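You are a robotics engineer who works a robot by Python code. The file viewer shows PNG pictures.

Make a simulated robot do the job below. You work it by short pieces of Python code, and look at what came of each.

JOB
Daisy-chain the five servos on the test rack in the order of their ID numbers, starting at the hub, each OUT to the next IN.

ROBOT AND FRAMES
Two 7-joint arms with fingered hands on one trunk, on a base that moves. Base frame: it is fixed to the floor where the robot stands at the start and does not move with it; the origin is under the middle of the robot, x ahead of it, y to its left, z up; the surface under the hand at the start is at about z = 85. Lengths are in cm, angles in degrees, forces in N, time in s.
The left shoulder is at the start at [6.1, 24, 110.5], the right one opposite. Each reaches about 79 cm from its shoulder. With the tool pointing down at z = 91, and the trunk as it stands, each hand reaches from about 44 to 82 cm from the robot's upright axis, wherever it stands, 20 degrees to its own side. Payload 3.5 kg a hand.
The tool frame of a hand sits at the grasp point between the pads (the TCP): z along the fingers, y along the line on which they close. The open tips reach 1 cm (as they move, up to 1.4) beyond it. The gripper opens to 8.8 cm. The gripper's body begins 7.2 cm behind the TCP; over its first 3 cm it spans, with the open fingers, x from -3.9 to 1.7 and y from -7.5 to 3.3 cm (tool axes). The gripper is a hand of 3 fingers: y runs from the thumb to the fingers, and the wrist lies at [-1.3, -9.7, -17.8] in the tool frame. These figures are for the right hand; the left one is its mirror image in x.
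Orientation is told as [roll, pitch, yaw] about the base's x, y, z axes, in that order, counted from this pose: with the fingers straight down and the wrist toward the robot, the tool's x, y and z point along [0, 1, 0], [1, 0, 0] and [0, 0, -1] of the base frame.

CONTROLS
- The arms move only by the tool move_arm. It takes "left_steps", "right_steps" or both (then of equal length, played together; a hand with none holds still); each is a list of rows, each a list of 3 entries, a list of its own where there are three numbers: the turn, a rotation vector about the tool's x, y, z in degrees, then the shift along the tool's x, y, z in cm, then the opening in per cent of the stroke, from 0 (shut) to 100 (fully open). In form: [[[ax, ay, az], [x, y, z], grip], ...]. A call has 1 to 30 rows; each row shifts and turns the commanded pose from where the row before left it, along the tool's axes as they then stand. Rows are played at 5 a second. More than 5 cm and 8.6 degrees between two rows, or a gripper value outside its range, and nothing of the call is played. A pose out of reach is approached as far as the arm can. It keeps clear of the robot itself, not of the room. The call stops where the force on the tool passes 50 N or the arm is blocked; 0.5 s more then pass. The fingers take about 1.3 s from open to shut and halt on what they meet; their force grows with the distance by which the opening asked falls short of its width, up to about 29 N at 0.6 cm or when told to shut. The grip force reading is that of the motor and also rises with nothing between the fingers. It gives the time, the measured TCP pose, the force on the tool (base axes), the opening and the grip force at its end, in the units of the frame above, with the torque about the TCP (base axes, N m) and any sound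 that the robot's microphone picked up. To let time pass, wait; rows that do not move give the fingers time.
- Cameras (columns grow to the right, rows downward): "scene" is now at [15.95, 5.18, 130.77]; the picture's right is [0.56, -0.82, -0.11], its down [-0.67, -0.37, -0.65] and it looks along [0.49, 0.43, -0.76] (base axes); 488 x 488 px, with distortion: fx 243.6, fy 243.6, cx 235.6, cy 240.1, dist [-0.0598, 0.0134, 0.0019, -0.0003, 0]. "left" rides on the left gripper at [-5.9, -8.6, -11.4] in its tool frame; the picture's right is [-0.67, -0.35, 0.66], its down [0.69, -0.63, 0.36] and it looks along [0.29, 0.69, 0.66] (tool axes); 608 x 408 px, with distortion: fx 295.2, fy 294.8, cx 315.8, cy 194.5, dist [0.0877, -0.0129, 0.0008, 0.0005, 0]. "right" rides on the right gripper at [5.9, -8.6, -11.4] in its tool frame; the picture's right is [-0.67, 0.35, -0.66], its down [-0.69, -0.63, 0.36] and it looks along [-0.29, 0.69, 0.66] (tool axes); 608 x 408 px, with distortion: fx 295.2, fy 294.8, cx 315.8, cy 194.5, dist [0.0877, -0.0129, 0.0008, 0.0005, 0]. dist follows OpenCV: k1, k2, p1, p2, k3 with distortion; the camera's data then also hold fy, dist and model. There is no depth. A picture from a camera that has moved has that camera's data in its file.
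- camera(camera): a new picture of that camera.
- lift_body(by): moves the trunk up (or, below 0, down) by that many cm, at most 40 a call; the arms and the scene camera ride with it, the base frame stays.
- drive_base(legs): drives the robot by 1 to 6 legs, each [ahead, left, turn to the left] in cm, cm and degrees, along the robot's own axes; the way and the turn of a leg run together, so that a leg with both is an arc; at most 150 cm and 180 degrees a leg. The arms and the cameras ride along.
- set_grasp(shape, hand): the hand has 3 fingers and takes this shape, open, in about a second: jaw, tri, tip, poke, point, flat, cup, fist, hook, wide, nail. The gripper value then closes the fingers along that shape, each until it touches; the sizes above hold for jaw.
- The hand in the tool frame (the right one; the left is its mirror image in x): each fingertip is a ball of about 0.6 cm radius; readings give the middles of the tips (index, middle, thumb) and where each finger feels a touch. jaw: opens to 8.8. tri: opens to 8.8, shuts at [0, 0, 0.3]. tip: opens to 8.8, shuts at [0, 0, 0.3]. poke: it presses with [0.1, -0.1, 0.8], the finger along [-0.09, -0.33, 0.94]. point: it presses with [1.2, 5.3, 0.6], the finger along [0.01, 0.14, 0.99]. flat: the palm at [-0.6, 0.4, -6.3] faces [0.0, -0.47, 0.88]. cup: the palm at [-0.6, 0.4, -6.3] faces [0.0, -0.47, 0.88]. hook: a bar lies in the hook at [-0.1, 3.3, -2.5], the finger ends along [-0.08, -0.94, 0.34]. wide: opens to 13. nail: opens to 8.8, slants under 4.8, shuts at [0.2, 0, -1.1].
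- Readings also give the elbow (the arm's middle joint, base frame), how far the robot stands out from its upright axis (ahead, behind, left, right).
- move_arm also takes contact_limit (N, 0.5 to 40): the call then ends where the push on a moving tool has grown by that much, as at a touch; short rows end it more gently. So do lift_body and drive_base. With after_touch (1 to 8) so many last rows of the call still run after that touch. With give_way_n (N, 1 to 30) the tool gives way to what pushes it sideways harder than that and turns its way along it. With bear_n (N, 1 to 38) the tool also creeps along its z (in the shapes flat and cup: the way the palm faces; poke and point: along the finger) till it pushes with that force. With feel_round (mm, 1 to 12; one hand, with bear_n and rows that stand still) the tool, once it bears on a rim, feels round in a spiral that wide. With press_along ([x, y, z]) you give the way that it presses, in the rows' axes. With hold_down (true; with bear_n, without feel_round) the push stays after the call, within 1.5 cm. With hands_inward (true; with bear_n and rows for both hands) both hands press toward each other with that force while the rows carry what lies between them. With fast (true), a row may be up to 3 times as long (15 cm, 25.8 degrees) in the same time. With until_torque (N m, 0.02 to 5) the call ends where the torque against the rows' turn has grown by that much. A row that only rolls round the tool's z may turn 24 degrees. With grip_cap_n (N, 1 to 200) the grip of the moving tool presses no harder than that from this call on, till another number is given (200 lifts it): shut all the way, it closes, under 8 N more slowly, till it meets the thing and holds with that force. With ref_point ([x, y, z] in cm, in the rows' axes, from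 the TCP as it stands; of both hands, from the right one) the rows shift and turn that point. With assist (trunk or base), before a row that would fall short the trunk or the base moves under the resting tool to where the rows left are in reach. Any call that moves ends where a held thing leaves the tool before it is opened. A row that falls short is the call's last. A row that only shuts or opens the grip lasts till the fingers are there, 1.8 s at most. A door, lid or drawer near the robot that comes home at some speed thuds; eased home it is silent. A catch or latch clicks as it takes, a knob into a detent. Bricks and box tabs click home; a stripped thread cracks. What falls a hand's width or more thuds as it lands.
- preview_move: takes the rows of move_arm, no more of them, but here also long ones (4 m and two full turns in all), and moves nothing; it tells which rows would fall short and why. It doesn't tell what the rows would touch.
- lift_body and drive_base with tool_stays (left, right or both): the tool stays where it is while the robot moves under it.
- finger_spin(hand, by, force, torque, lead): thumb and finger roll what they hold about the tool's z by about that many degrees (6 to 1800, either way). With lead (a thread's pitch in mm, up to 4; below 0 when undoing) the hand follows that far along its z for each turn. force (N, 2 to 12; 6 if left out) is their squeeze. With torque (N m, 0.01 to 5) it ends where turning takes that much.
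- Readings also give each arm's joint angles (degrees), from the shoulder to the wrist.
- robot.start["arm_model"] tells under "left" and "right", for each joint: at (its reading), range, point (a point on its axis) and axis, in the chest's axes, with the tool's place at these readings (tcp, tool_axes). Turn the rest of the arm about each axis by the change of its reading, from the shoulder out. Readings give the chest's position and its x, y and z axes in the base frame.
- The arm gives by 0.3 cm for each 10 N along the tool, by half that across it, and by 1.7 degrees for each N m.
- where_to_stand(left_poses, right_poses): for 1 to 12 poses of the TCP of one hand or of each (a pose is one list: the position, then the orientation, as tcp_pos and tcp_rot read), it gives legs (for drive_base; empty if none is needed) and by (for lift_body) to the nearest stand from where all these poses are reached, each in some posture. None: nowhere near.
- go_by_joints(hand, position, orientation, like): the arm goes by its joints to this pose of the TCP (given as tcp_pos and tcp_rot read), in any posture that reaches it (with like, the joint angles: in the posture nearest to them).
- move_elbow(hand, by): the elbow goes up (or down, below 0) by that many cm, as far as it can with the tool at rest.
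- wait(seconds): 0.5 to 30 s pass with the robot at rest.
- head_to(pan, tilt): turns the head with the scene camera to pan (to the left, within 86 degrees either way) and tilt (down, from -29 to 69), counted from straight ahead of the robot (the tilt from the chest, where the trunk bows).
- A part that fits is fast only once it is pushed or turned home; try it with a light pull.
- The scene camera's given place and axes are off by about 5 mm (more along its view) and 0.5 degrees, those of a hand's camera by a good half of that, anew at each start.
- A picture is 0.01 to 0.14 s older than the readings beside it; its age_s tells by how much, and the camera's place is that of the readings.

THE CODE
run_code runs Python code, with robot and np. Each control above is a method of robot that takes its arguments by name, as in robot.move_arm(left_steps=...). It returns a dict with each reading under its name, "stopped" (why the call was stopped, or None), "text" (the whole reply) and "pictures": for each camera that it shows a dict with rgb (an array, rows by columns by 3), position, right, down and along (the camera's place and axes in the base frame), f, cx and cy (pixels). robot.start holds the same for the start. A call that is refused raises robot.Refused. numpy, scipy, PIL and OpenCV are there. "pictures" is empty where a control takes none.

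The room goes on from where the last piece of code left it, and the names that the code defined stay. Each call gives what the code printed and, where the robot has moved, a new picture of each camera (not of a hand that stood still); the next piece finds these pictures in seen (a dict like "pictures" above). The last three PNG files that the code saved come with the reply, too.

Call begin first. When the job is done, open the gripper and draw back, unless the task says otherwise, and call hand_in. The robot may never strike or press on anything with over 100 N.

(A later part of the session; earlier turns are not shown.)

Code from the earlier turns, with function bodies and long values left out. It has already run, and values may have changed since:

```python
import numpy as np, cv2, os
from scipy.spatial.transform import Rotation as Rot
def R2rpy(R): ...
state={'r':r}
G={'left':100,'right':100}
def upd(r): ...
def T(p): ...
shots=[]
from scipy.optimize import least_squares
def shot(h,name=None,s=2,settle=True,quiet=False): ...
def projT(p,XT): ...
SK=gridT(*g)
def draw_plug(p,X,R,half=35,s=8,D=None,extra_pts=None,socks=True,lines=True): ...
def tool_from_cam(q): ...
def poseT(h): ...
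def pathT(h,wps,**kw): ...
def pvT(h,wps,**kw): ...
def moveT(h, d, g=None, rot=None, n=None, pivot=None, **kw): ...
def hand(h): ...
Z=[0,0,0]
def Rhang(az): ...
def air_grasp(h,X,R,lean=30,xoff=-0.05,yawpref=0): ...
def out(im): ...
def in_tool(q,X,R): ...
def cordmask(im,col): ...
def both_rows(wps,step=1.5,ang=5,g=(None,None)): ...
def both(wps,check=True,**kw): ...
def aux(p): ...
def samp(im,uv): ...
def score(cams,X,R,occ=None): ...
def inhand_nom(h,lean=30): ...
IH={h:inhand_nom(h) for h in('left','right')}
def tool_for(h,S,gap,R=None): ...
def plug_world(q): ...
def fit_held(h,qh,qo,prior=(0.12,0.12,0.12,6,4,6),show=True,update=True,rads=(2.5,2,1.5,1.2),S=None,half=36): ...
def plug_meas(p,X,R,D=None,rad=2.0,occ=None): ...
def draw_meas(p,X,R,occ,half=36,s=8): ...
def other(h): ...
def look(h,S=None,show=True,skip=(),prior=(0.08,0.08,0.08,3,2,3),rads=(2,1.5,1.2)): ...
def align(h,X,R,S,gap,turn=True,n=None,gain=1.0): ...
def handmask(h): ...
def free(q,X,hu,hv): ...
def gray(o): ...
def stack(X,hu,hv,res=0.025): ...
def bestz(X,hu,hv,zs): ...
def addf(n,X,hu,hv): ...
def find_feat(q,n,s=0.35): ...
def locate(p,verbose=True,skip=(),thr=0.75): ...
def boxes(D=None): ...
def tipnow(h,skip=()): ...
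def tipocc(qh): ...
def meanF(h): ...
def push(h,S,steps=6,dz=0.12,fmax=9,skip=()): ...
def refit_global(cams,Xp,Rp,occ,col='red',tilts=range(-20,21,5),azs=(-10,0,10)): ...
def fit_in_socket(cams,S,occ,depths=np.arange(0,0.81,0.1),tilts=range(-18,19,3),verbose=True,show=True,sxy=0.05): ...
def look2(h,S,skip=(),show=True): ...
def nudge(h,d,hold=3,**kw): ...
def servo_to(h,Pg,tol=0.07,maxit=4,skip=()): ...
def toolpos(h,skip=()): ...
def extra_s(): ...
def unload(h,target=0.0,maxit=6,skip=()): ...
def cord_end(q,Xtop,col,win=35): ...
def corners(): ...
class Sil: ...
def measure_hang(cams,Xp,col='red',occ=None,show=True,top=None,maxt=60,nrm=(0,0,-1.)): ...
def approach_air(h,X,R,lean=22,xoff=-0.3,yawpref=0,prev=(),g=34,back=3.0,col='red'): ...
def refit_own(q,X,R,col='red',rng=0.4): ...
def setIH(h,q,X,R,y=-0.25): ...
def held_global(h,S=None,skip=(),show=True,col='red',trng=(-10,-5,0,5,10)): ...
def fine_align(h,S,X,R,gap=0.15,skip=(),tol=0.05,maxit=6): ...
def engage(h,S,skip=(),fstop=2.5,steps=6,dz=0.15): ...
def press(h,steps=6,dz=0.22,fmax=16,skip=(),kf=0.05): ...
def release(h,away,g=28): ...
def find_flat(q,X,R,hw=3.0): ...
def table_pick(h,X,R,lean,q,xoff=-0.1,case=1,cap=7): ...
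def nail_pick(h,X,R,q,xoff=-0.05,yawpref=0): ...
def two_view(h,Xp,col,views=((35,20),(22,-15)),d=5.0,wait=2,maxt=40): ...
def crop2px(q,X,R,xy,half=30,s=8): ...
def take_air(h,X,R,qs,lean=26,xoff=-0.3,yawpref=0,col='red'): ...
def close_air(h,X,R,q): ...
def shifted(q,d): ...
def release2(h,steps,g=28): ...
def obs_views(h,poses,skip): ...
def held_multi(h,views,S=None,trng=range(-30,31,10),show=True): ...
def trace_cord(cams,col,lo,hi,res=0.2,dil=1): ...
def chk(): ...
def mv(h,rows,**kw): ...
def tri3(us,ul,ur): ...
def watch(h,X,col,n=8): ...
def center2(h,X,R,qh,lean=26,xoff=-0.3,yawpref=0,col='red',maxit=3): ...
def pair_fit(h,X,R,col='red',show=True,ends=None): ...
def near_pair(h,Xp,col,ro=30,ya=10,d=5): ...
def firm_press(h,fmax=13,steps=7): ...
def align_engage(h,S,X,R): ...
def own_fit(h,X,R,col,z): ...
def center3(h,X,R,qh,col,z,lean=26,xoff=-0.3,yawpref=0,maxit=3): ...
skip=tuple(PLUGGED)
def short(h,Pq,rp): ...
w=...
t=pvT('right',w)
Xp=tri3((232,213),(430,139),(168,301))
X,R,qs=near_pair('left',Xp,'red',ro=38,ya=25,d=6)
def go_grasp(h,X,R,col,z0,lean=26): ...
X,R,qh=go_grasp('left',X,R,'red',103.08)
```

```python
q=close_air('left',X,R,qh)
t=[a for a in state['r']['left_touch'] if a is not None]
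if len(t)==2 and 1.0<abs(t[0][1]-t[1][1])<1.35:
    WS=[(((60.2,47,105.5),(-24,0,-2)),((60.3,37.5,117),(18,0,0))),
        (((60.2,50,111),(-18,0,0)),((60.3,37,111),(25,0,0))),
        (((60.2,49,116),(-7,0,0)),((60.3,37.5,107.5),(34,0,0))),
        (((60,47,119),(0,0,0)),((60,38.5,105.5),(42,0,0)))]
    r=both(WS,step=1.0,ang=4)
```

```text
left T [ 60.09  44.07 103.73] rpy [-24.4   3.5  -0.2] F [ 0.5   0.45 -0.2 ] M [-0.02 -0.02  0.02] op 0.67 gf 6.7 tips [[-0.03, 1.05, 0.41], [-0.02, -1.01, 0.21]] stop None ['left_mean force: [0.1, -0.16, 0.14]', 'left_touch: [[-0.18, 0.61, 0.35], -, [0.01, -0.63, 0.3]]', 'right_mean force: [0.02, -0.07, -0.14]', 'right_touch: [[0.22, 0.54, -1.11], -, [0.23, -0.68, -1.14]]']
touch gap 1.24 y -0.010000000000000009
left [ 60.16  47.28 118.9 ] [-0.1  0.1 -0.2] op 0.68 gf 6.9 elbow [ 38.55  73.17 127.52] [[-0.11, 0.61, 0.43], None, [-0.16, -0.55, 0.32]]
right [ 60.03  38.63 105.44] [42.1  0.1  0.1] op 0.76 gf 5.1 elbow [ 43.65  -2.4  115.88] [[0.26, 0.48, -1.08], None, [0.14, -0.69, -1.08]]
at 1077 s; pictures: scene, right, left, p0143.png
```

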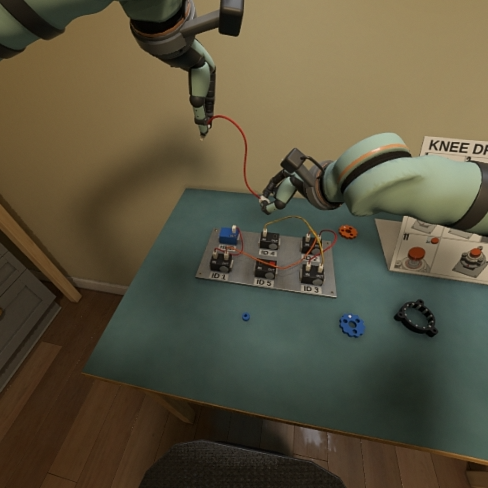

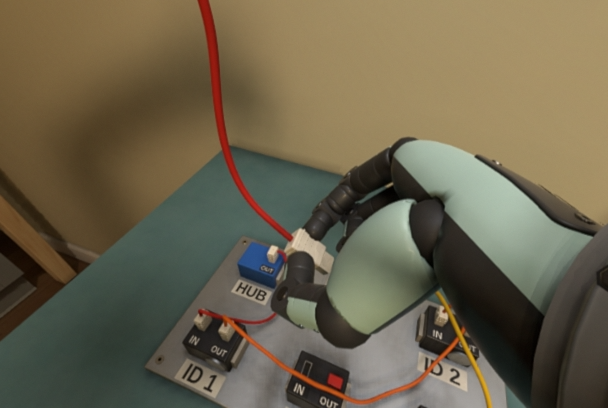

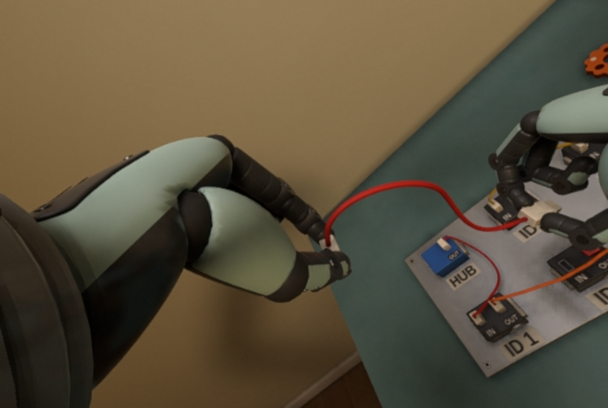

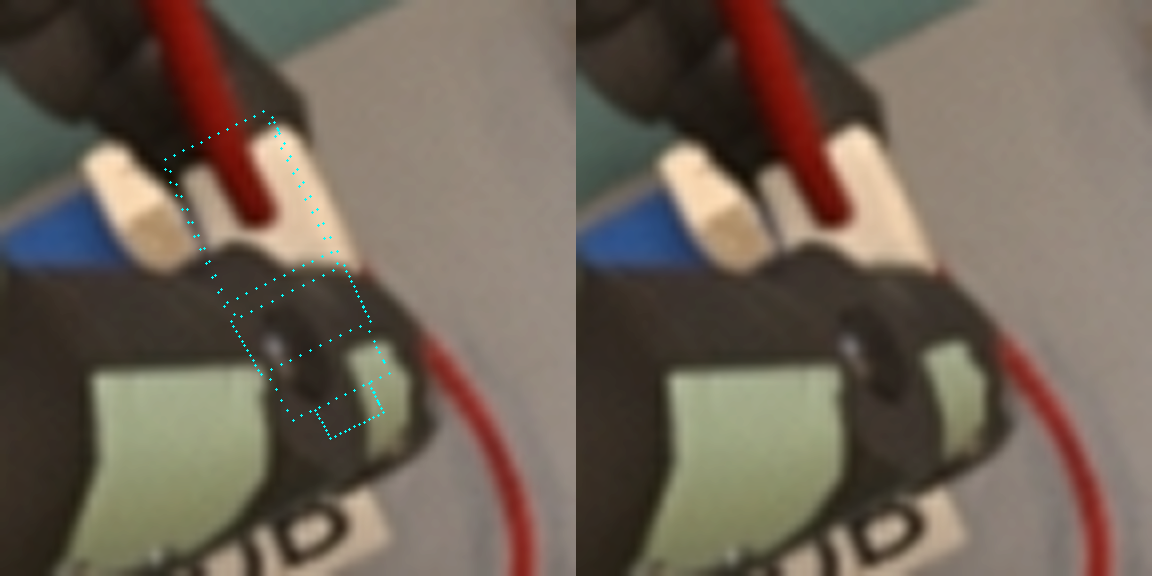

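```python
moveT('left',[0,0,0.6],n=3)
mv('right',[[Z,Z,45]]*3)
pathT('right',[((59.5,30.5,108),(30,0,10))],step=2,ang=5,quiet=True)
upd(robot.set_grasp(shape='tip',hand='right'));G['right']=100
mv('right',[[Z,Z,34]]*2);upd(robot.wait(seconds=5));hand('right');hand('left')
```

```text
right T [ 59.7   30.33 108.13] rpy [30.   0.  10.3] F [ 0.71 -0.39 -1.3 ] M [0.02 0.02 0.02] op 3.13 gf 0.0 tips [[0.03, 2.01, 0.26], [-0.05, -2.16, 0.24]] stop None ['left_mean force: [-0.08, 0.0, -0.06]', 'left_touch: [[-0.03, 0.49, 0.3], -, [-0.01, -0.76, 0.3]]', 'right_mean force: [0.0, 0.02, -0.03]']
left T [ 60.19  46.99 119.49] rpy [-0.1  0.1 -0.2] F [-0.04 -0.09 -0.3 ] M [-0.02 -0.   -0.01] op 0.65 gf 6.8 tips [[-0.15, 0.91, 0.21], [0.06, -1.14, 0.31]] stop None ['left_mean force: [-0.08, 0.0, -0.06]', 'left_touch: [[-0.03, 0.49, 0.3], -, [-0.01, -0.76, 0.3]]', 'right_mean force: [0.0, 0.02, -0.03]']
at 1089 s; pictures: scene, right, left
```

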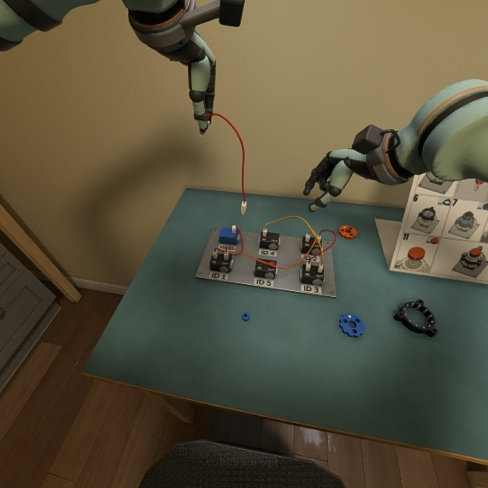

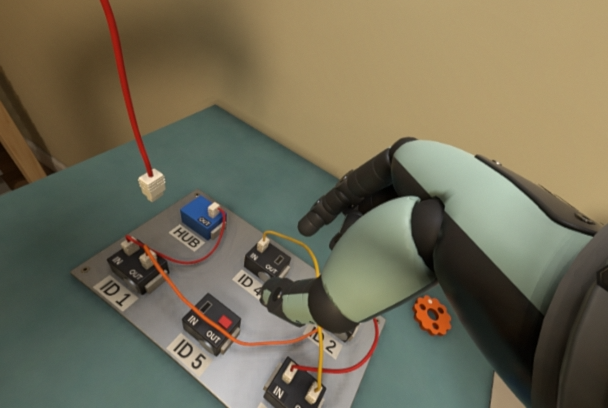

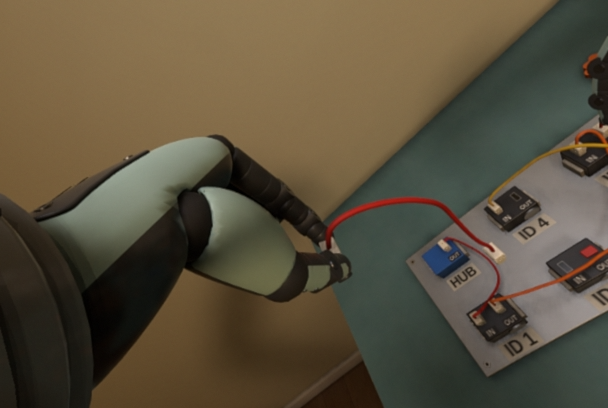

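```python
Xp=tri3((243,208),(495,253),(151,185))
pr_=locate(shot('right',quiet=True),False,skip=skip);pl_=locate(shot('left',quiet=True),False,skip=skip)
def cord_table(g_,ax,vals):
    for v_ in vals:
        s_=g_[abs(g_[:,ax]-v_)<0.15]
        if len(s_): print(v_,np.round(np.median(s_,0),1),'spread',np.round(np.ptp(s_,axis=0),1),len(s_))
qs0=[locate(shots[qs[0]['i']],False,skip=skip),pr_]
gy=trace_cord([qh,pr_],'yellow',(56,22,89),(74,40,102),res=0.2,dil=0);cord_table(gy,1,np.arange(24,39,1.))
print('orange');go=trace_cord([qh,pr_,pl_],'orange',(55,32,87),(64,46,94),res=0.15,dil=1);cord_table(go,1,np.arange(33,45,1.))
X,R,qs=near_pair('right',Xp,'red',ro=38,ya=22,d=6)
```

```text
[ 60.16  41.99 104.32] [array([2.4, 0.7]), array([-3.5,  2.9]), array([-1.1, -2.1])]
25.0 [60. 25. 92.] spread [0. 0. 2.] 10
26.0 [60.3 26.  95.4] spread [0.6 0.  0.6] 10
27.0 [61.4 27.  97.2] spread [0.4 0.  0.4] 7
30.0 [ 64.   30.  101.2] spread [2.  0.  3.4] 15
31.0 [66.3 31.  98.1] spread [2.6 0.  4.2] 8
32.0 [67.4 32.  97.2] spread [1.6 0.  2.4] 11
33.0 [69.2 33.  94.4] spread [6.4 0.  9.6] 49
34.0 [68.3 34.  93.5] spread [13.2  0.  12.8] 44
35.0 [59.6 35.  91.9] spread [12.4  0.   7.6] 38
36.0 [59. 36. 92.] spread [14.4  0.   8.2] 64
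37.0 [59. 37. 92.] spread [12.2  0.   6.6] 52
38.0 [59.2 38.  90.8] spread [1.2 0.  4.8] 23
orange
34.0 [60.  34.1 87.5] spread [0.3 0.1 1.8] 36
35.0 [59.5 35.  89.2] spread [1.6 0.3 6.2] 361
36.0 [59.4 35.9 89.8] spread [1.6 0.1 6.9] 301
37.0 [59.2 37.1 90.3] spread [1.8 0.1 6.9] 303
38.0 [59.2 38.  90.4] spread [1.8 0.3 6.9] 408
39.0 [59.2 38.9 90.4] spread [2.  0.1 6.9] 260
40.0 [59.2 40.  91.5] spread [1.4 0.1 5.4] 138
41.0 [59.4 41.  92. ] spread [1.4 0.3 5.1] 149
42.0 [59.5 41.9 92.1] spread [1.4 0.1 5.1] 107
43.0 [59.8 43.1 92.2] spread [1.  0.1 4.4] 93
44.0 [60.1 44.  92.2] spread [1.4 0.3 4.8] 162
located 501 9 rms 0.08 d [ 0.01  0.1  -0.04] [ 0.01 -0.06  0.  ]
located 502 6 rms 0.04 d [ 0.03  0.02 -0.1 ] [-0.02  0.    0.02]
cord end [ 60.12  41.84 105.33] [array([ 0.5, -0.4]), array([0.3, 0.3])]
scores [15.08 14.96 14.86 14.51 14.18 12.57]
plug [ 60.12  41.92 104.38] nose [ 0.06  0.12 -0.99] wide [-1.    0.09 -0.05] n [48, 16] medres 0.16 sd [0.01 0.02 0.03 0.53 0.61 1.36] 
az 175.1 tilt 7.8 sil [0.92, 0.56]
at 1095 s; pictures: scene, right, p0144.png
```

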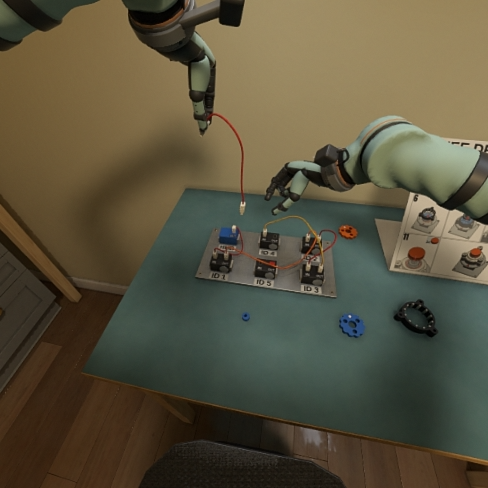

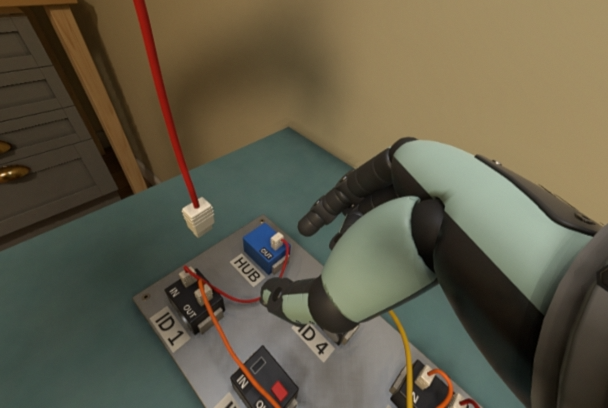

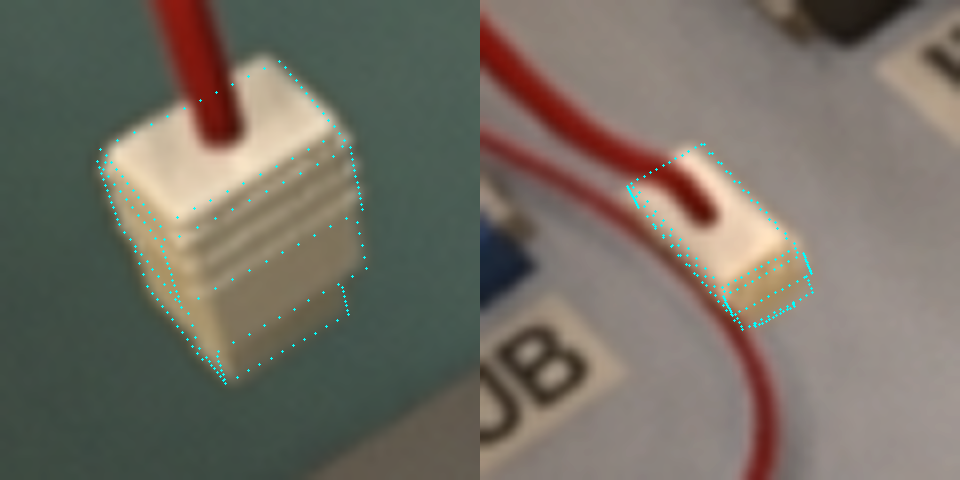

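```python
X,R,qh=go_grasp('right',X,R,'red',104.42)
```

```text
[33.25 -2.84 -4.88] ['every row is in reach']
cord end [ 59.92  42.09 105.22] [array([ 0.1, -0. ]), array([-0. ,  0.1])] [array([229.14, 216.  ]), array([490.14, 255.86])]
anchor [ 59.97  42.19 104.37] fit [ 59.98  42.18 104.33] score 6.9
[ 59.95  42.16 104.38]
to go [0.14 3.68 0.52] [-1.52  1.77  3.43]
to go [-0.07 -0.05  0.01] [0.81 1.   2.37]
plug [ 59.98  42.2  104.38] in tool [-0.16 -0.09  0.55] az -178.9665994926176
at 1102 s; pictures: scene, right, p0145.png
```

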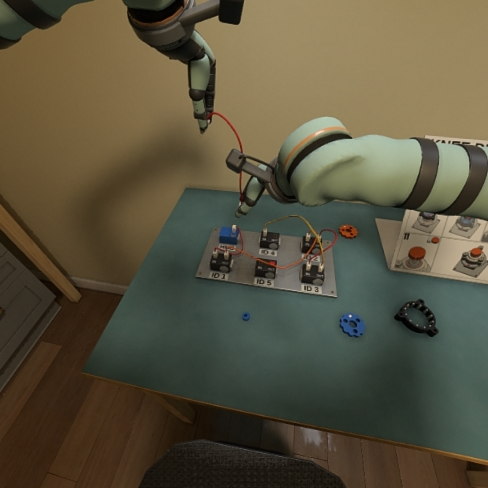

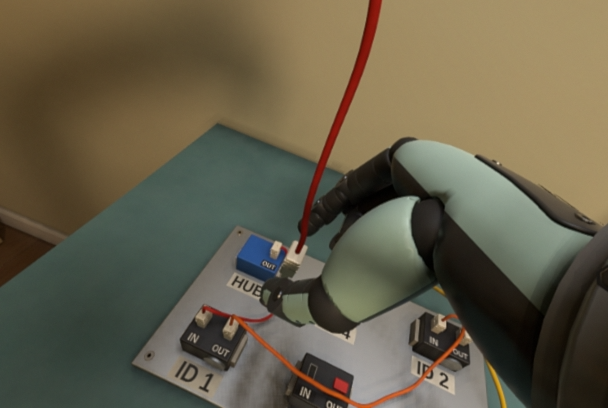

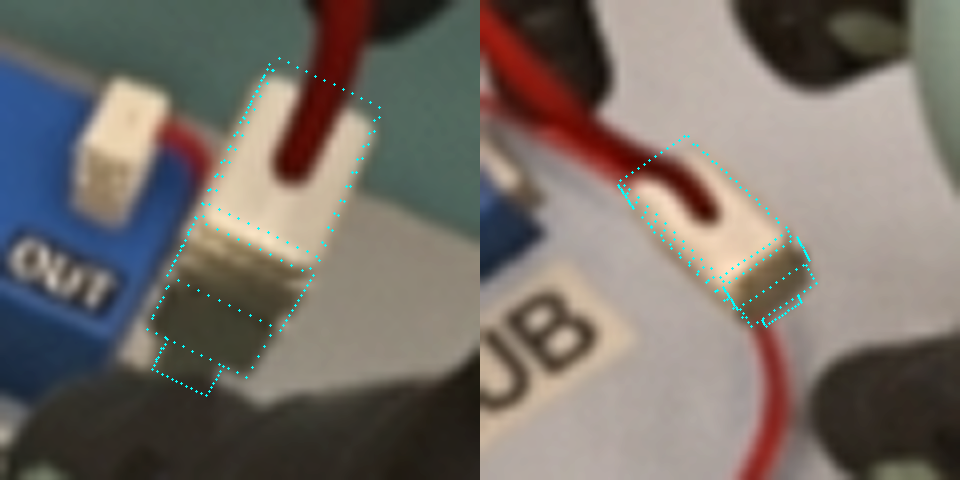

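```python
q=close_air('right',X,R,qh);print(IH)
```

```text
right T [ 60.    42.01 104.95] rpy [31.8 -0.9 -1.3] F [-0.07 -0.19  0.1 ] M [-0.03 -0.01 -0.03] op 0.51 gf 2.8 tips [[0.14, 0.42, 0.33], [0.04, -1.2, 0.24]] stop None ['left_mean force: [-0.08, -0.2, -0.11]', 'left_touch: [[-0.08, 0.58, 0.44], -, [-0.08, -0.62, 0.28]]', 'right_mean force: [-0.11, 0.08, -0.12]', 'right_touch: [[-0.04, 0.11, 0.37], -, [-0.25, -1.04, 0.69]]']
touch gap 1.1500000000000001 y -0.465
{'left': (array([ 0.15, -0.01,  0.6 ]), array([[ 0.44, -0.03, -0.9 ],
       [ 0.01,  1.  , -0.03],
       [ 0.9 ,  0.01,  0.44]])), 'right': (array([-0.16, -0.47,  0.55]), array([[-0.43,  0.03, -0.9 ],
       [-0.02,  1.  ,  0.04],
       [ 0.9 ,  0.04, -0.42]]))}
at 1105 s; pictures: scene, right, p0146.png
```

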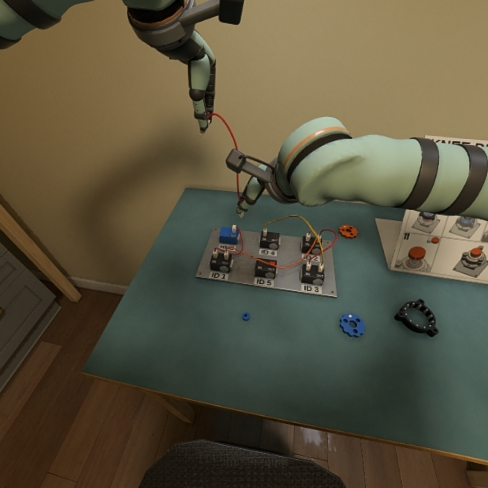

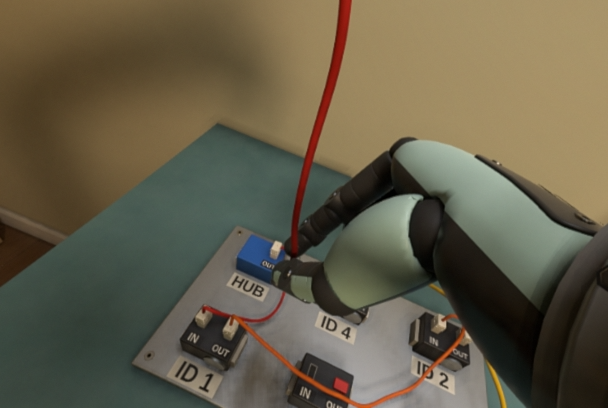

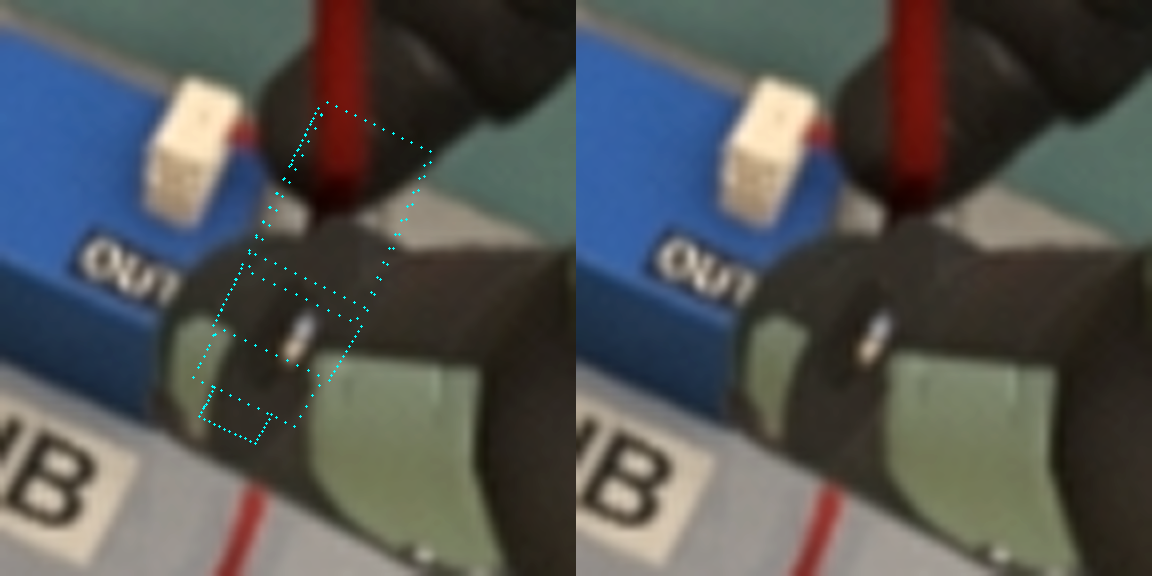

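```python
mv('right',[[Z,Z,34]]*4);upd(robot.wait(seconds=2))
P_,Q_=poseT('right');moveT('right',-Q_[:,0]*3.5,n=5);upd(robot.wait(seconds=3))
Xp=X.copy();X,R,qs=near_pair('right',Xp,'red',ro=38,ya=22,d=6)
```

```text
located 509 10 rms 0.09 d [0.14 0.02 0.  ] [-0.02  0.08  0.04]
located 510 6 rms 0.03 d [ 0.01 -0.02 -0.02] [ 0.02  0.04 -0.01]
cord end [ 59.99  42.42 105.02] [array([ 0.3, -0.2]), array([0.2, 0.2])]
scores [15.12 15.04 14.99 14.95 14.1  13.89]
plug [ 59.99  42.52 104.11] nose [ 0.06  0.07 -1.  ] wide [-1.    0.01 -0.06] n [47, 18] medres 0.14 sd [0.01 0.02 0.03 0.66 0.55 1.35] 
az 179.6 tilt 5.4 sil [0.9, 0.49]
at 1117 s; pictures: scene, right, p0147.png
```

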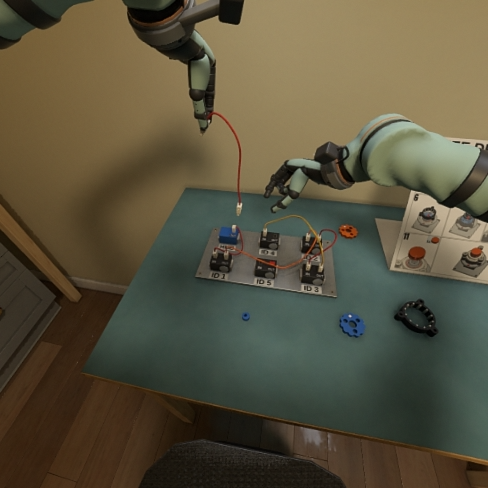

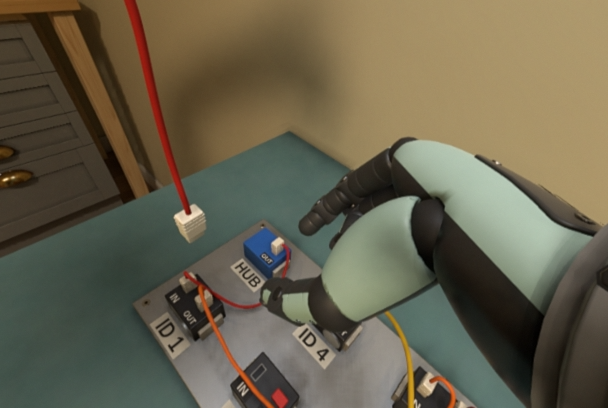

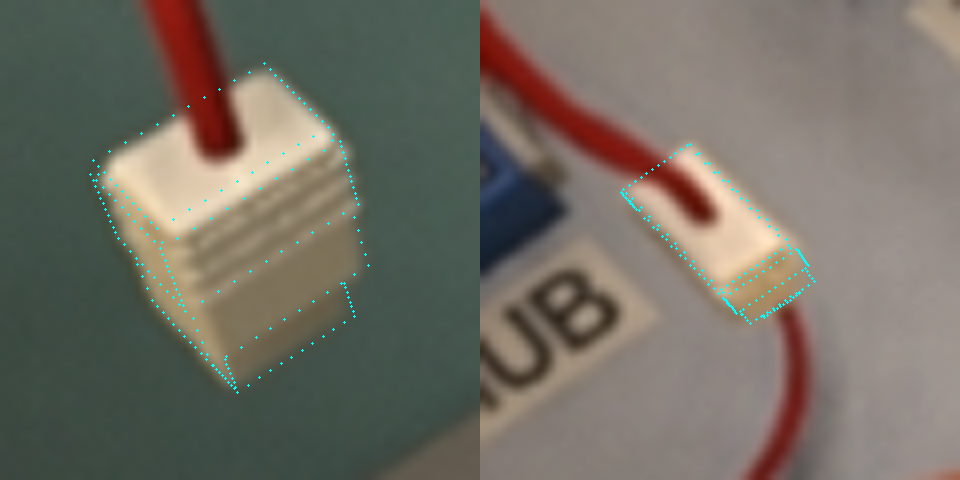

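```python
def go_grasp(h,X,R,col,z0,lean=26,xoff=-0.3):
    Pg,Qg,ap=air_grasp(h,X,R,lean=lean,xoff=xoff);w=[(Pg-ap*3.5,Qg)];t=pvT(h,w+[(Pg,Qg)]);print(R2rpy(Qg),t)
    if 'every row' not in t[0]: return None
    pathT(h,w,step=1.5,ang=5,quiet=True);upd(robot.wait(seconds=1.5))
    X1,R1,qh,qo=pair_fit(h,X,R,col,show=False);zz=(X1[2]+z0)/2
    X,R,qh=own_fit(h,X1,R1,col,zz);print(X)
    return center3(h,X,R,qh,col,zz,lean=lean,xoff=xoff)
X,R,qh=go_grasp('right',X,R,'red',104.0,xoff=-0.1)
X1,R1,qh1,qo1=pair_fit('right',X,R,'red',show=False);print(in_tool(qh1,X1,R1)[0],qh1['nobs'],qo1['nobs'])
```

```text
[30.19 -3.48 -0.4 ] ['every row is in reach']
cord end [ 60.1   42.49 104.84] [array([ 0.6, -0.1]), array([-0.1,  0.4])] [array([235.39, 214.  ]), array([485.14, 257.86])]
anchor [ 60.15  42.55 103.99] fit [ 60.15  42.55 104.01] score 5.2
[ 60.11  42.54 104.  ]
to go [0.14 3.55 0.14] [-2.53  3.27  2.33]
to go [ 0.08  0.01 -0.11] [-0.43  1.14 -0.97]
plug [ 60.07  42.5  104.  ] in tool [-0.09  0.07  0.51] az -178.98605477013984
cord end [ 60.07  42.46 104.81] [array([-0.1, -0. ]), array([ 0., -0.])] [array([298.53, 246.73]), array([486. , 258.2])]
anchor [ 60.06  42.48 103.95] fit [ 60.08  42.49 103.97] score 5.1
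[-0.11  0.08  0.54] 10 4
at 1125 s; pictures: scene, right, p0148.png
```

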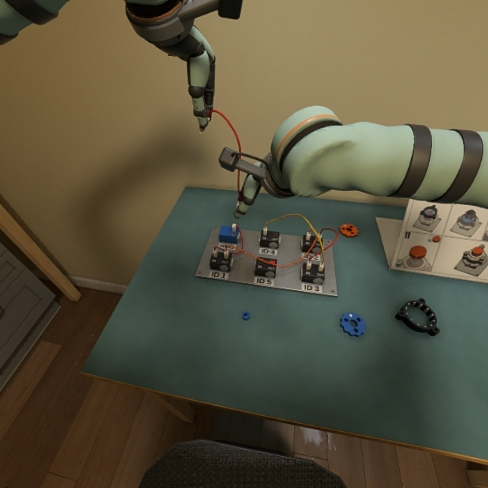

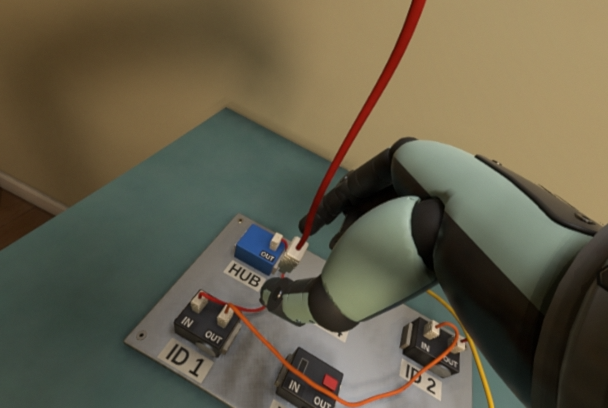

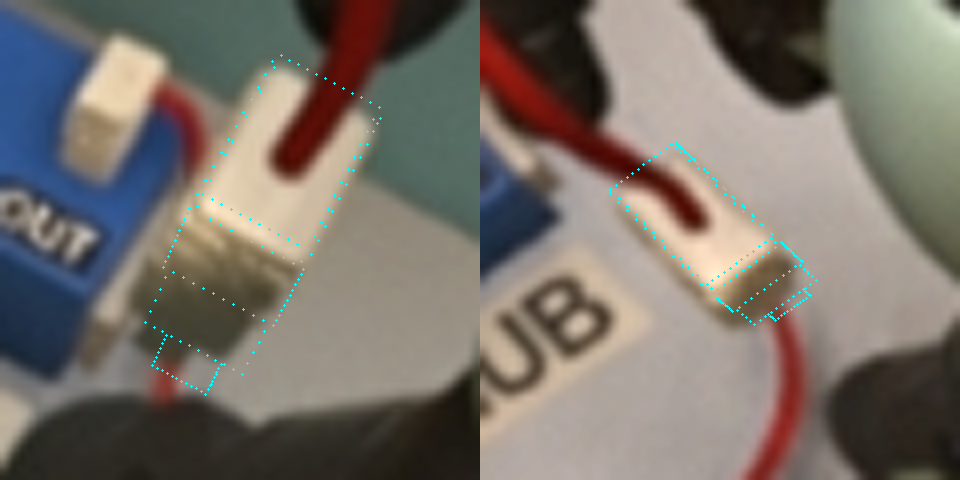

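```python
a=shot('right',quiet=True);b=shot('left',settle=False,quiet=True);qs=[locate(a,False,skip=skip),locate(b,False,skip=skip)]
X,R=measure_hang(qs,X,col='red',maxt=24,occ=tipocc(qs[0]));print(in_tool(qs[0],X,R))
```

```text
cord end [ 60.04  42.46 104.9 ] [array([-0.1, -0. ]), array([ 0., -0.])]
scores [9.43 8.61 8.21 8.14 7.97 7.9 ]
plug [ 60.28  42.5  104.19] nose [ 0.3   0.03 -0.95] wide [0.95 0.03 0.3 ] n [22, 11] medres 0.13 sd [0.05 0.02 0.1  1.06 1.33 3.26] 
az 1.8 tilt 17.3 sil [0.24, 0.2]
(array([-0.01,  0.28,  0.34]), array([[-0.42,  0.13, -0.9 ],
       [ 0.29,  0.96,  0.  ],
       [ 0.86, -0.26, -0.44]]))
at 1126 s; pictures: scene, p0149.png
```

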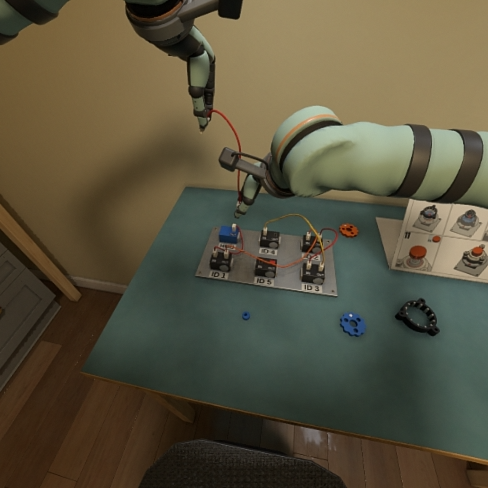

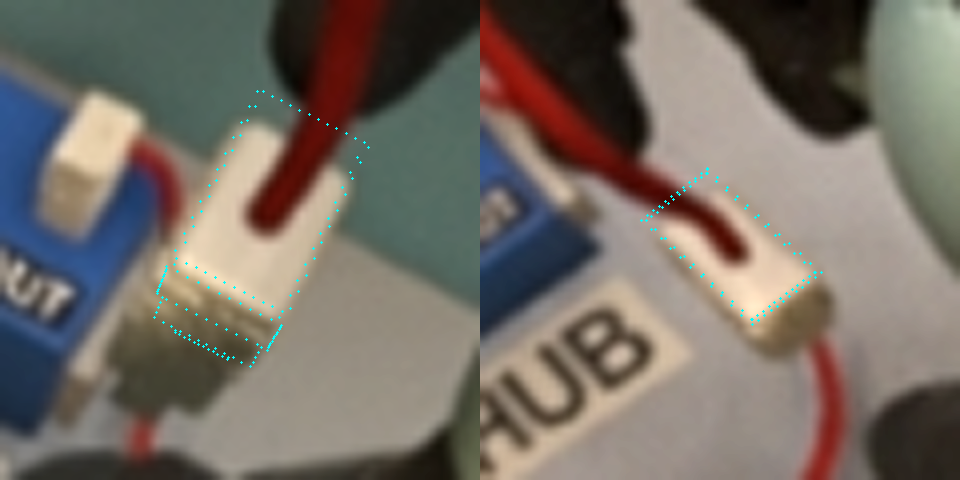

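```python
Xb,Rb=X.copy(),R.copy()
px=lambda xy,k=0: crop2px(qs[k],Xb,Rb,xy)
Rn=Rhang(0);print(Rn)   # plug z axis = -v (right)
pts=[((-0.82,0.595,-0.36),(246,120)),((-0.82,0.595,0.36),(354,176)),((-0.82,-0.595,-0.36),(176,262)),((-0.82,-0.595,0.36),(282,320)),((0.82,-0.595,-0.36),(103,365)),((0.82,-0.595,0.36),(205,415)),((1.51,-0.46,-0.205),(107,402))]
L=np.array([p[0] for p in pts]);U=np.array([px(p[1]) for p in pts]);top=np.array([60.04,42.46,104.82])
def f(x):
    R_=Rot.from_rotvec(np.radians(x[3:])).as_matrix()@Rn;X_=top+x[:3]+R_[:,0]*0.82
    return np.r_[(projT(qs[0],L@R_.T+X_)-U).ravel()/0.6,x[:3]/0.12]
s_=least_squares(f,np.zeros(6));x=s_.x;R=Rot.from_rotvec(np.radians(x[3:])).as_matrix()@Rn;X=top+x[:3]+R[:,0]*0.82;print(x,np.round(s_.fun,1),X,in_tool(qs[0],X,R))
out(np.hstack([draw_plug(q,X,R,half=30) for q in qs]))
```

```text
[[ 0.  1.  0.]
 [ 0.  0. -1.]
 [-1.  0.  0.]]
[ 0.    0.01 -0.06  6.52 -2.74  2.99] [ 1.4 -0.9 -0.8 -1.2  0.2  0.6 -0.5  0.4  0.6  0.5 -0.8  1.   0.1 -0.4  0.   0.1 -0.5] [ 60.08  42.57 103.95] (array([-0.06,  0.08,  0.59]), array([[-0.36,  0.03, -0.93],
       [ 0.05,  1.  ,  0.02],
       [ 0.93, -0.03, -0.36]]))
at 1126 s; pictures: p0150.png
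```

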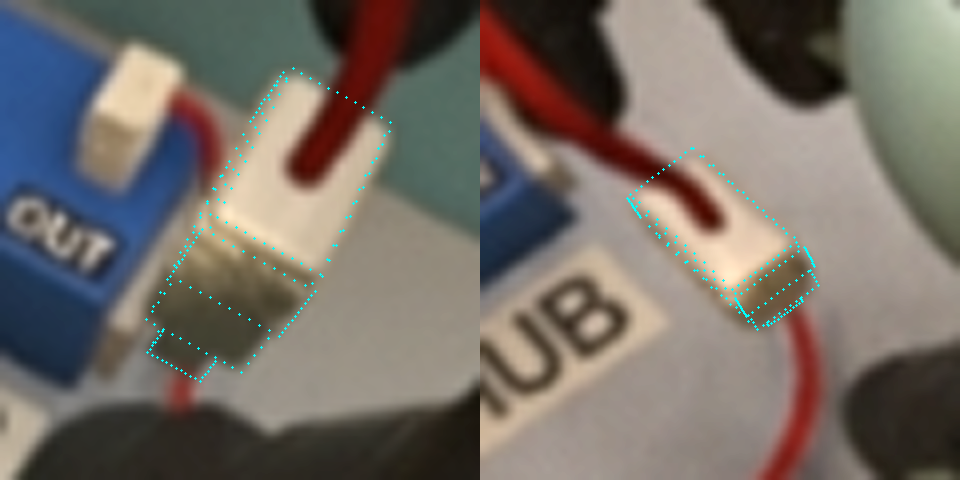

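```python
Pg,Qg,ap=air_grasp('right',X,R,lean=26,xoff=-0.15);Pc,Qc=tool_from_cam(qs[0]);d=Pg-Pc;rv=np.degrees(Rot.from_matrix(Qg@Qc.T).as_rotvec());print(d,rv)
moveT('right',d,rot=rv,n=3);upd(robot.wait(seconds=1))
X2,R2,qh=own_fit('right',X,R,'red',X[2]);print(X2,in_tool(qh,X2,R2)[0]);im0=draw_plug(qh,X2,R2,half=36);out(im0)
x=in_tool(qh,X2,R2)[0]
if abs(x[0]+0.07)<0.1 and x[2]<0.58: q=close_air('right',X2,R2,qh)
```

```text
[ 0.06  0.03 -0.13] [ 5.14 -2.48  0.98]
[ 60.15  42.61 103.95] [-0.04 -0.01  0.42]
right T [ 60.09  42.45 104.34] rpy [32.5 -2.6  2.7] F [ 0.24  0.34 -0.1 ] M [-0.02  0.01 -0.01] op 0.63 gf 7.2 tips [[0.13, 0.73, 0.48], [-0.02, -1.33, 0.25]] stop None ['left_mean force: [-0.09, 0.11, -0.05]', 'left_touch: [[-0.08, 0.64, 0.42], -, [-0.08, -0.63, 0.35]]', 'right_mean force: [0.11, 0.03, 0.03]', 'right_touch: [[0.11, 0.34, 0.39], -, [0.09, -0.83, 0.24]]']
touch gap 1.17 y -0.24499999999999997
at 1131 s; pictures: scene, right, p0151.png, p0152.png
```

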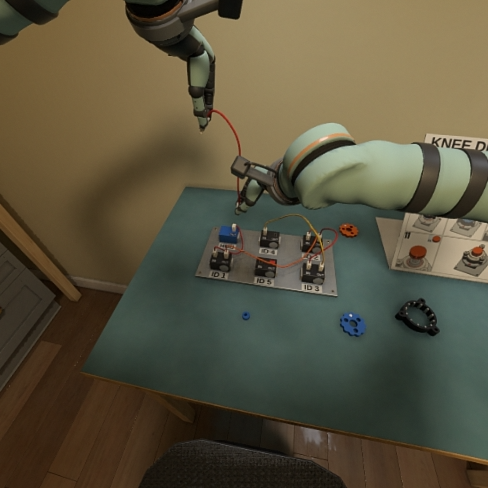

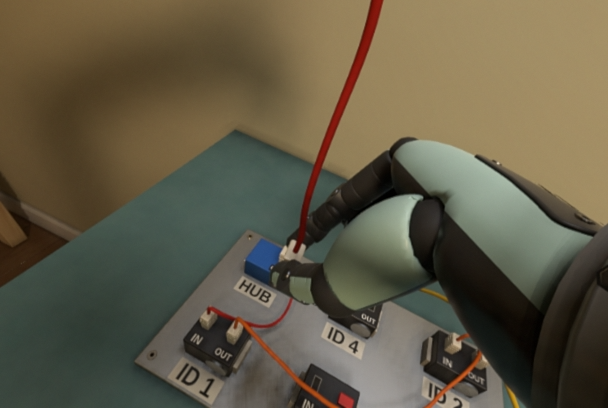

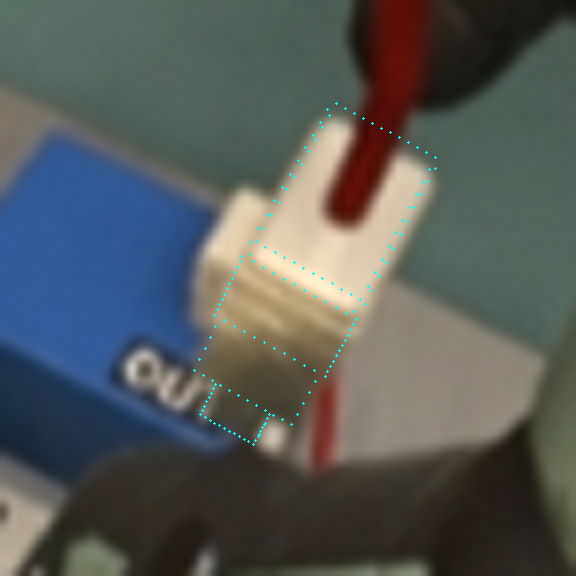

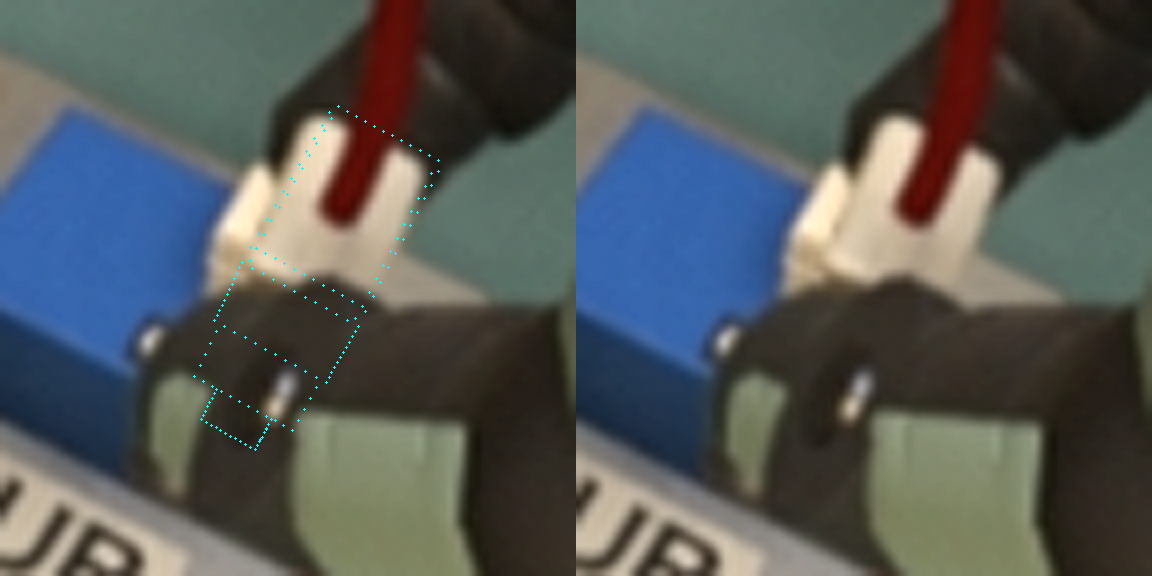

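```python
S=SK['s4o'].copy();Pr,Qr=tool_for('right',S,0.8);print(Pr,R2rpy(Qr))
WS=[(((66,46,116),(-8,0,-3)),((68,38,105),(29,0,0))),
    (((72,43,109),(-20,0,-8)),((76.5,32.5,103),Qr)),
    (((72.5,42,101),(-28,0,-12)),((77,32,96),Qr)),
    (((72.5,41.5,97),(-30,0,-15)),((77,32,Pr[2]+0.3),Qr))]
r=both(WS,step=1.2,ang=4)
if r is not None:
    views=obs_views('right',[(None,None)],skip);X,R,qh=held_multi('right',views,S,trng=range(-10,11,5))
```

```text
[69.54 35.07 91.43] [25.54 -1.53  0.65]
left [72.6  41.52 96.98] [-29.8  -0.2 -14.4] op 0.64 gf 7.0 elbow [ 43.03  71.34 107.78] [[-0.1, 0.54, 0.37], None, [-0.17, -0.58, 0.33]]
right [77.14 32.09 91.51] [25.8 -1.8  0.5] op 0.72 gf 6.4 elbow [ 45.71   3.44 109.66] [[0.06, 0.46, 0.3], None, [-0.01, -0.82, 0.23]]
nobs 7 0 hand [77.19 32.05 91.61]
6.59 [ 0.03 -0.27  0.29] lean 27.5 nose y -3.7 wide [0.   1.   0.08]
6.46 [-0.04 -0.23  0.36] lean 28.2 nose y -3.1 wide [0.03 1.   0.08]
6.45 [ 0.01 -0.27  0.27] lean 30.2 nose y -3.5 wide [-0.01  1.    0.06]
6.22 [-0.02 -0.32  0.27] lean 31.5 nose y 0.4 wide [0.04 1.   0.02]
tip - socket [ 7.56 -3.06  1.13] turn needed [ 1.79 -2.03 -3.38]
at 1137 s; pictures: scene, right, left, p0153.png
```

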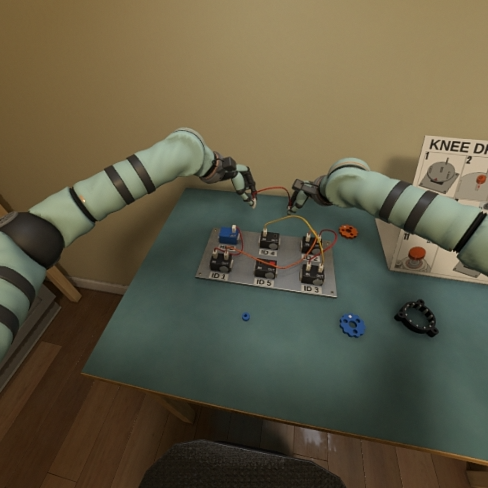

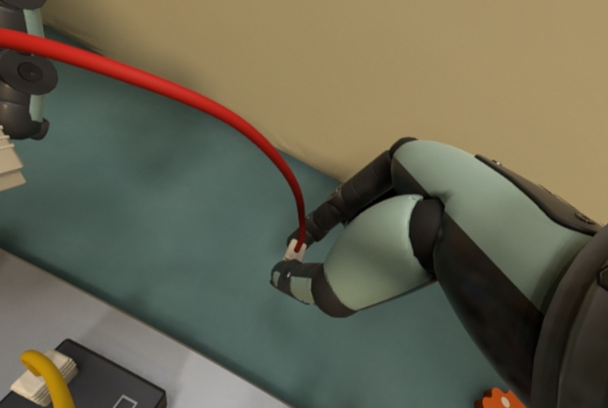

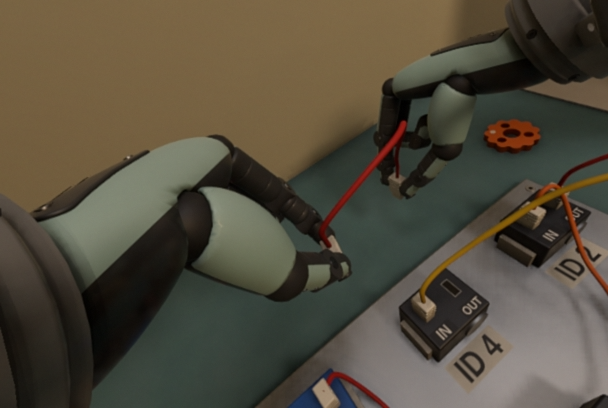

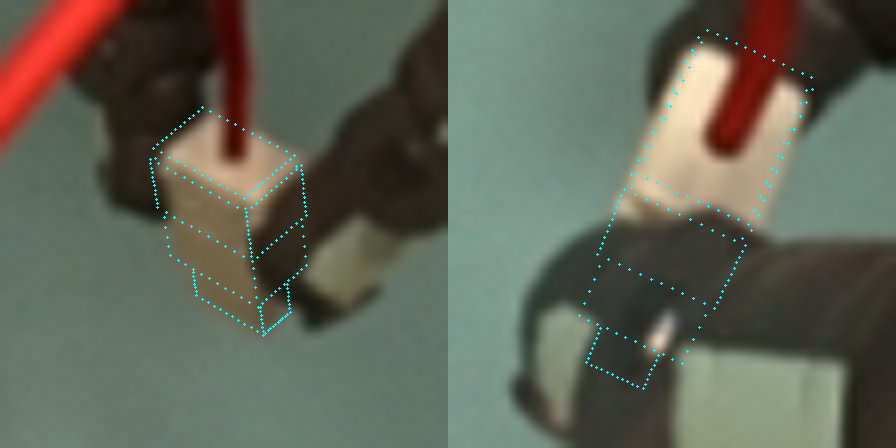

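```python
IH['right']=(np.array([-0.04,-0.24,0.36]),IH['right'][1])
Pr,Qr=tool_for('right',S,0.8);print(Pr,R2rpy(Qr))
r=both([(((69.5,42.5,96.5),(-30,0,-15)),(Pr+[3.0,-1.2,0],Qr))],step=0.6,ang=3);print([l for l in r['text'].split('\n') if 'heard' in l])
```

```text
[69.52 35.07 91.38] [27.54 -3.75 -3.05]
left [69.43 42.36 96.34] [-30.2   0.2 -15.2] op 0.64 gf 6.6 elbow [ 41.86  73.93 107.7 ] [[-0.08, 0.67, 0.26], None, [-0.1, -0.57, 0.26]]
right [72.39 33.53 91.49] [27.3 -3.5 -2.6] op 0.73 gf 6.8 elbow [ 44.86   1.04 109.36] [[0.12, 0.4, 0.27], None, [0.09, -0.79, 0.14]]
[]
at 1140 s; pictures: scene, right, left
```

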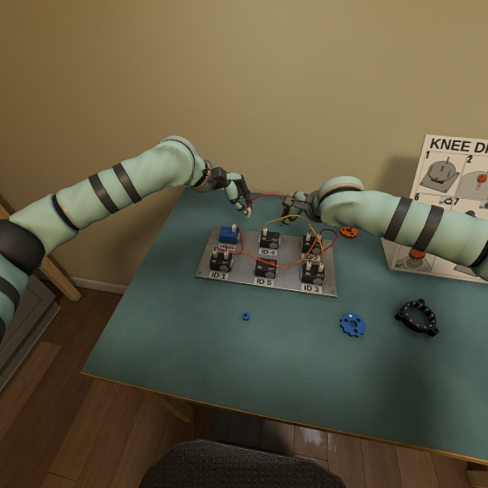

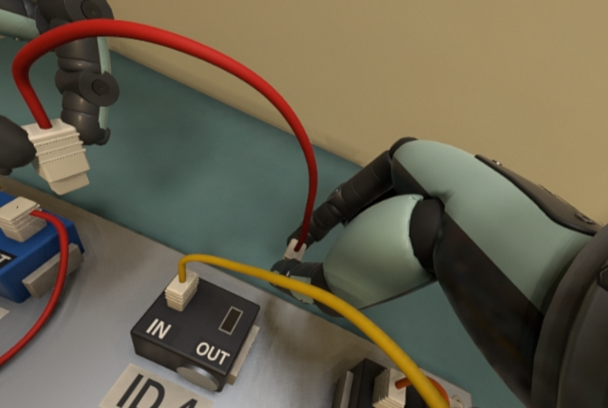

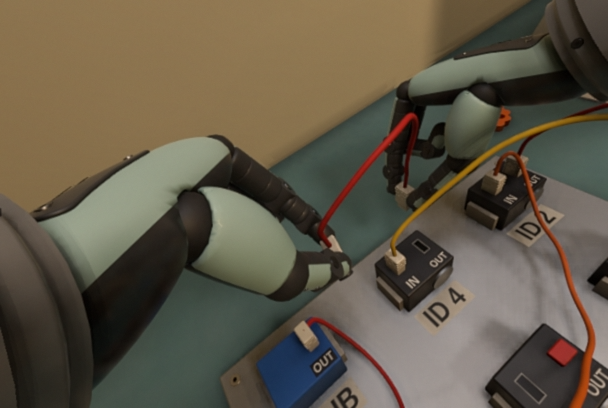

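```python
views=obs_views('right',[(None,None)],skip);X,R,qh=held_multi('right',views,S,trng=range(-10,11,5))
r=align('right',X,R,S,0.6,gain=0.7,n=8);print([l for l in r['text'].split('\n') if 'heard' in l]);hand('right')
X,R,qh,qo=look('right',S,skip=skip,prior=(0.05,0.05,0.05,3,3,3))
```

```text
nobs 8 3 hand [72.41 33.55 91.57]
6.58 [ 0.05 -0.32  0.32] lean 26.7 nose y -0.1 wide [0. 1. 0.]
6.45 [-0.02 -0.2   0.36] lean 30.0 nose y -3.9 wide [-0.02  1.    0.07]
6.36 [-0.06 -0.25  0.39] lean 30.1 nose y -1.4 wide [0.06 1.   0.06]
5.86 [ 0.04 -0.32  0.36] lean 23.7 nose y -1.4 wide [0.   1.   0.03]
tip - socket [ 2.92 -1.43  1.06] turn needed [-0.68  3.84  1.95]
[]
right T [69.42 35.27 91.03] rpy [26.7 -1.2 -1.5] F [0.  0.  0.9] M [ 0.03  0.01 -0.01] op 0.74 gf 6.8 tips [[0.07, 0.65, 0.28], [0.03, -1.3, 0.19]] stop None ['left_touch: [[-0.14, 0.58, 0.24], -, [-0.05, -0.63, 0.29]]', 'right_touch: [[0.14, 0.38, 0.34], -, [0.01, -0.84, 0.24]]']
sockets seen 6 7
plug [69.29 35.49 90.77] nose [-0.05  0.05 -1.  ] wide [ 1.    0.01 -0.05] n [28, 12] medres 0.16 sd [0.02 0.01 0.03 0.66 0.59 1.49] 
in hand [ 0.05 -0.32  0.35] lean 24.0 nose y -4.2
tip - socket [-0.09  0.35  0.55] turn needed [-2.93 -3.01 -1.67]
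at 1143 s; pictures: scene, right, p0154.png, p0155.png
```

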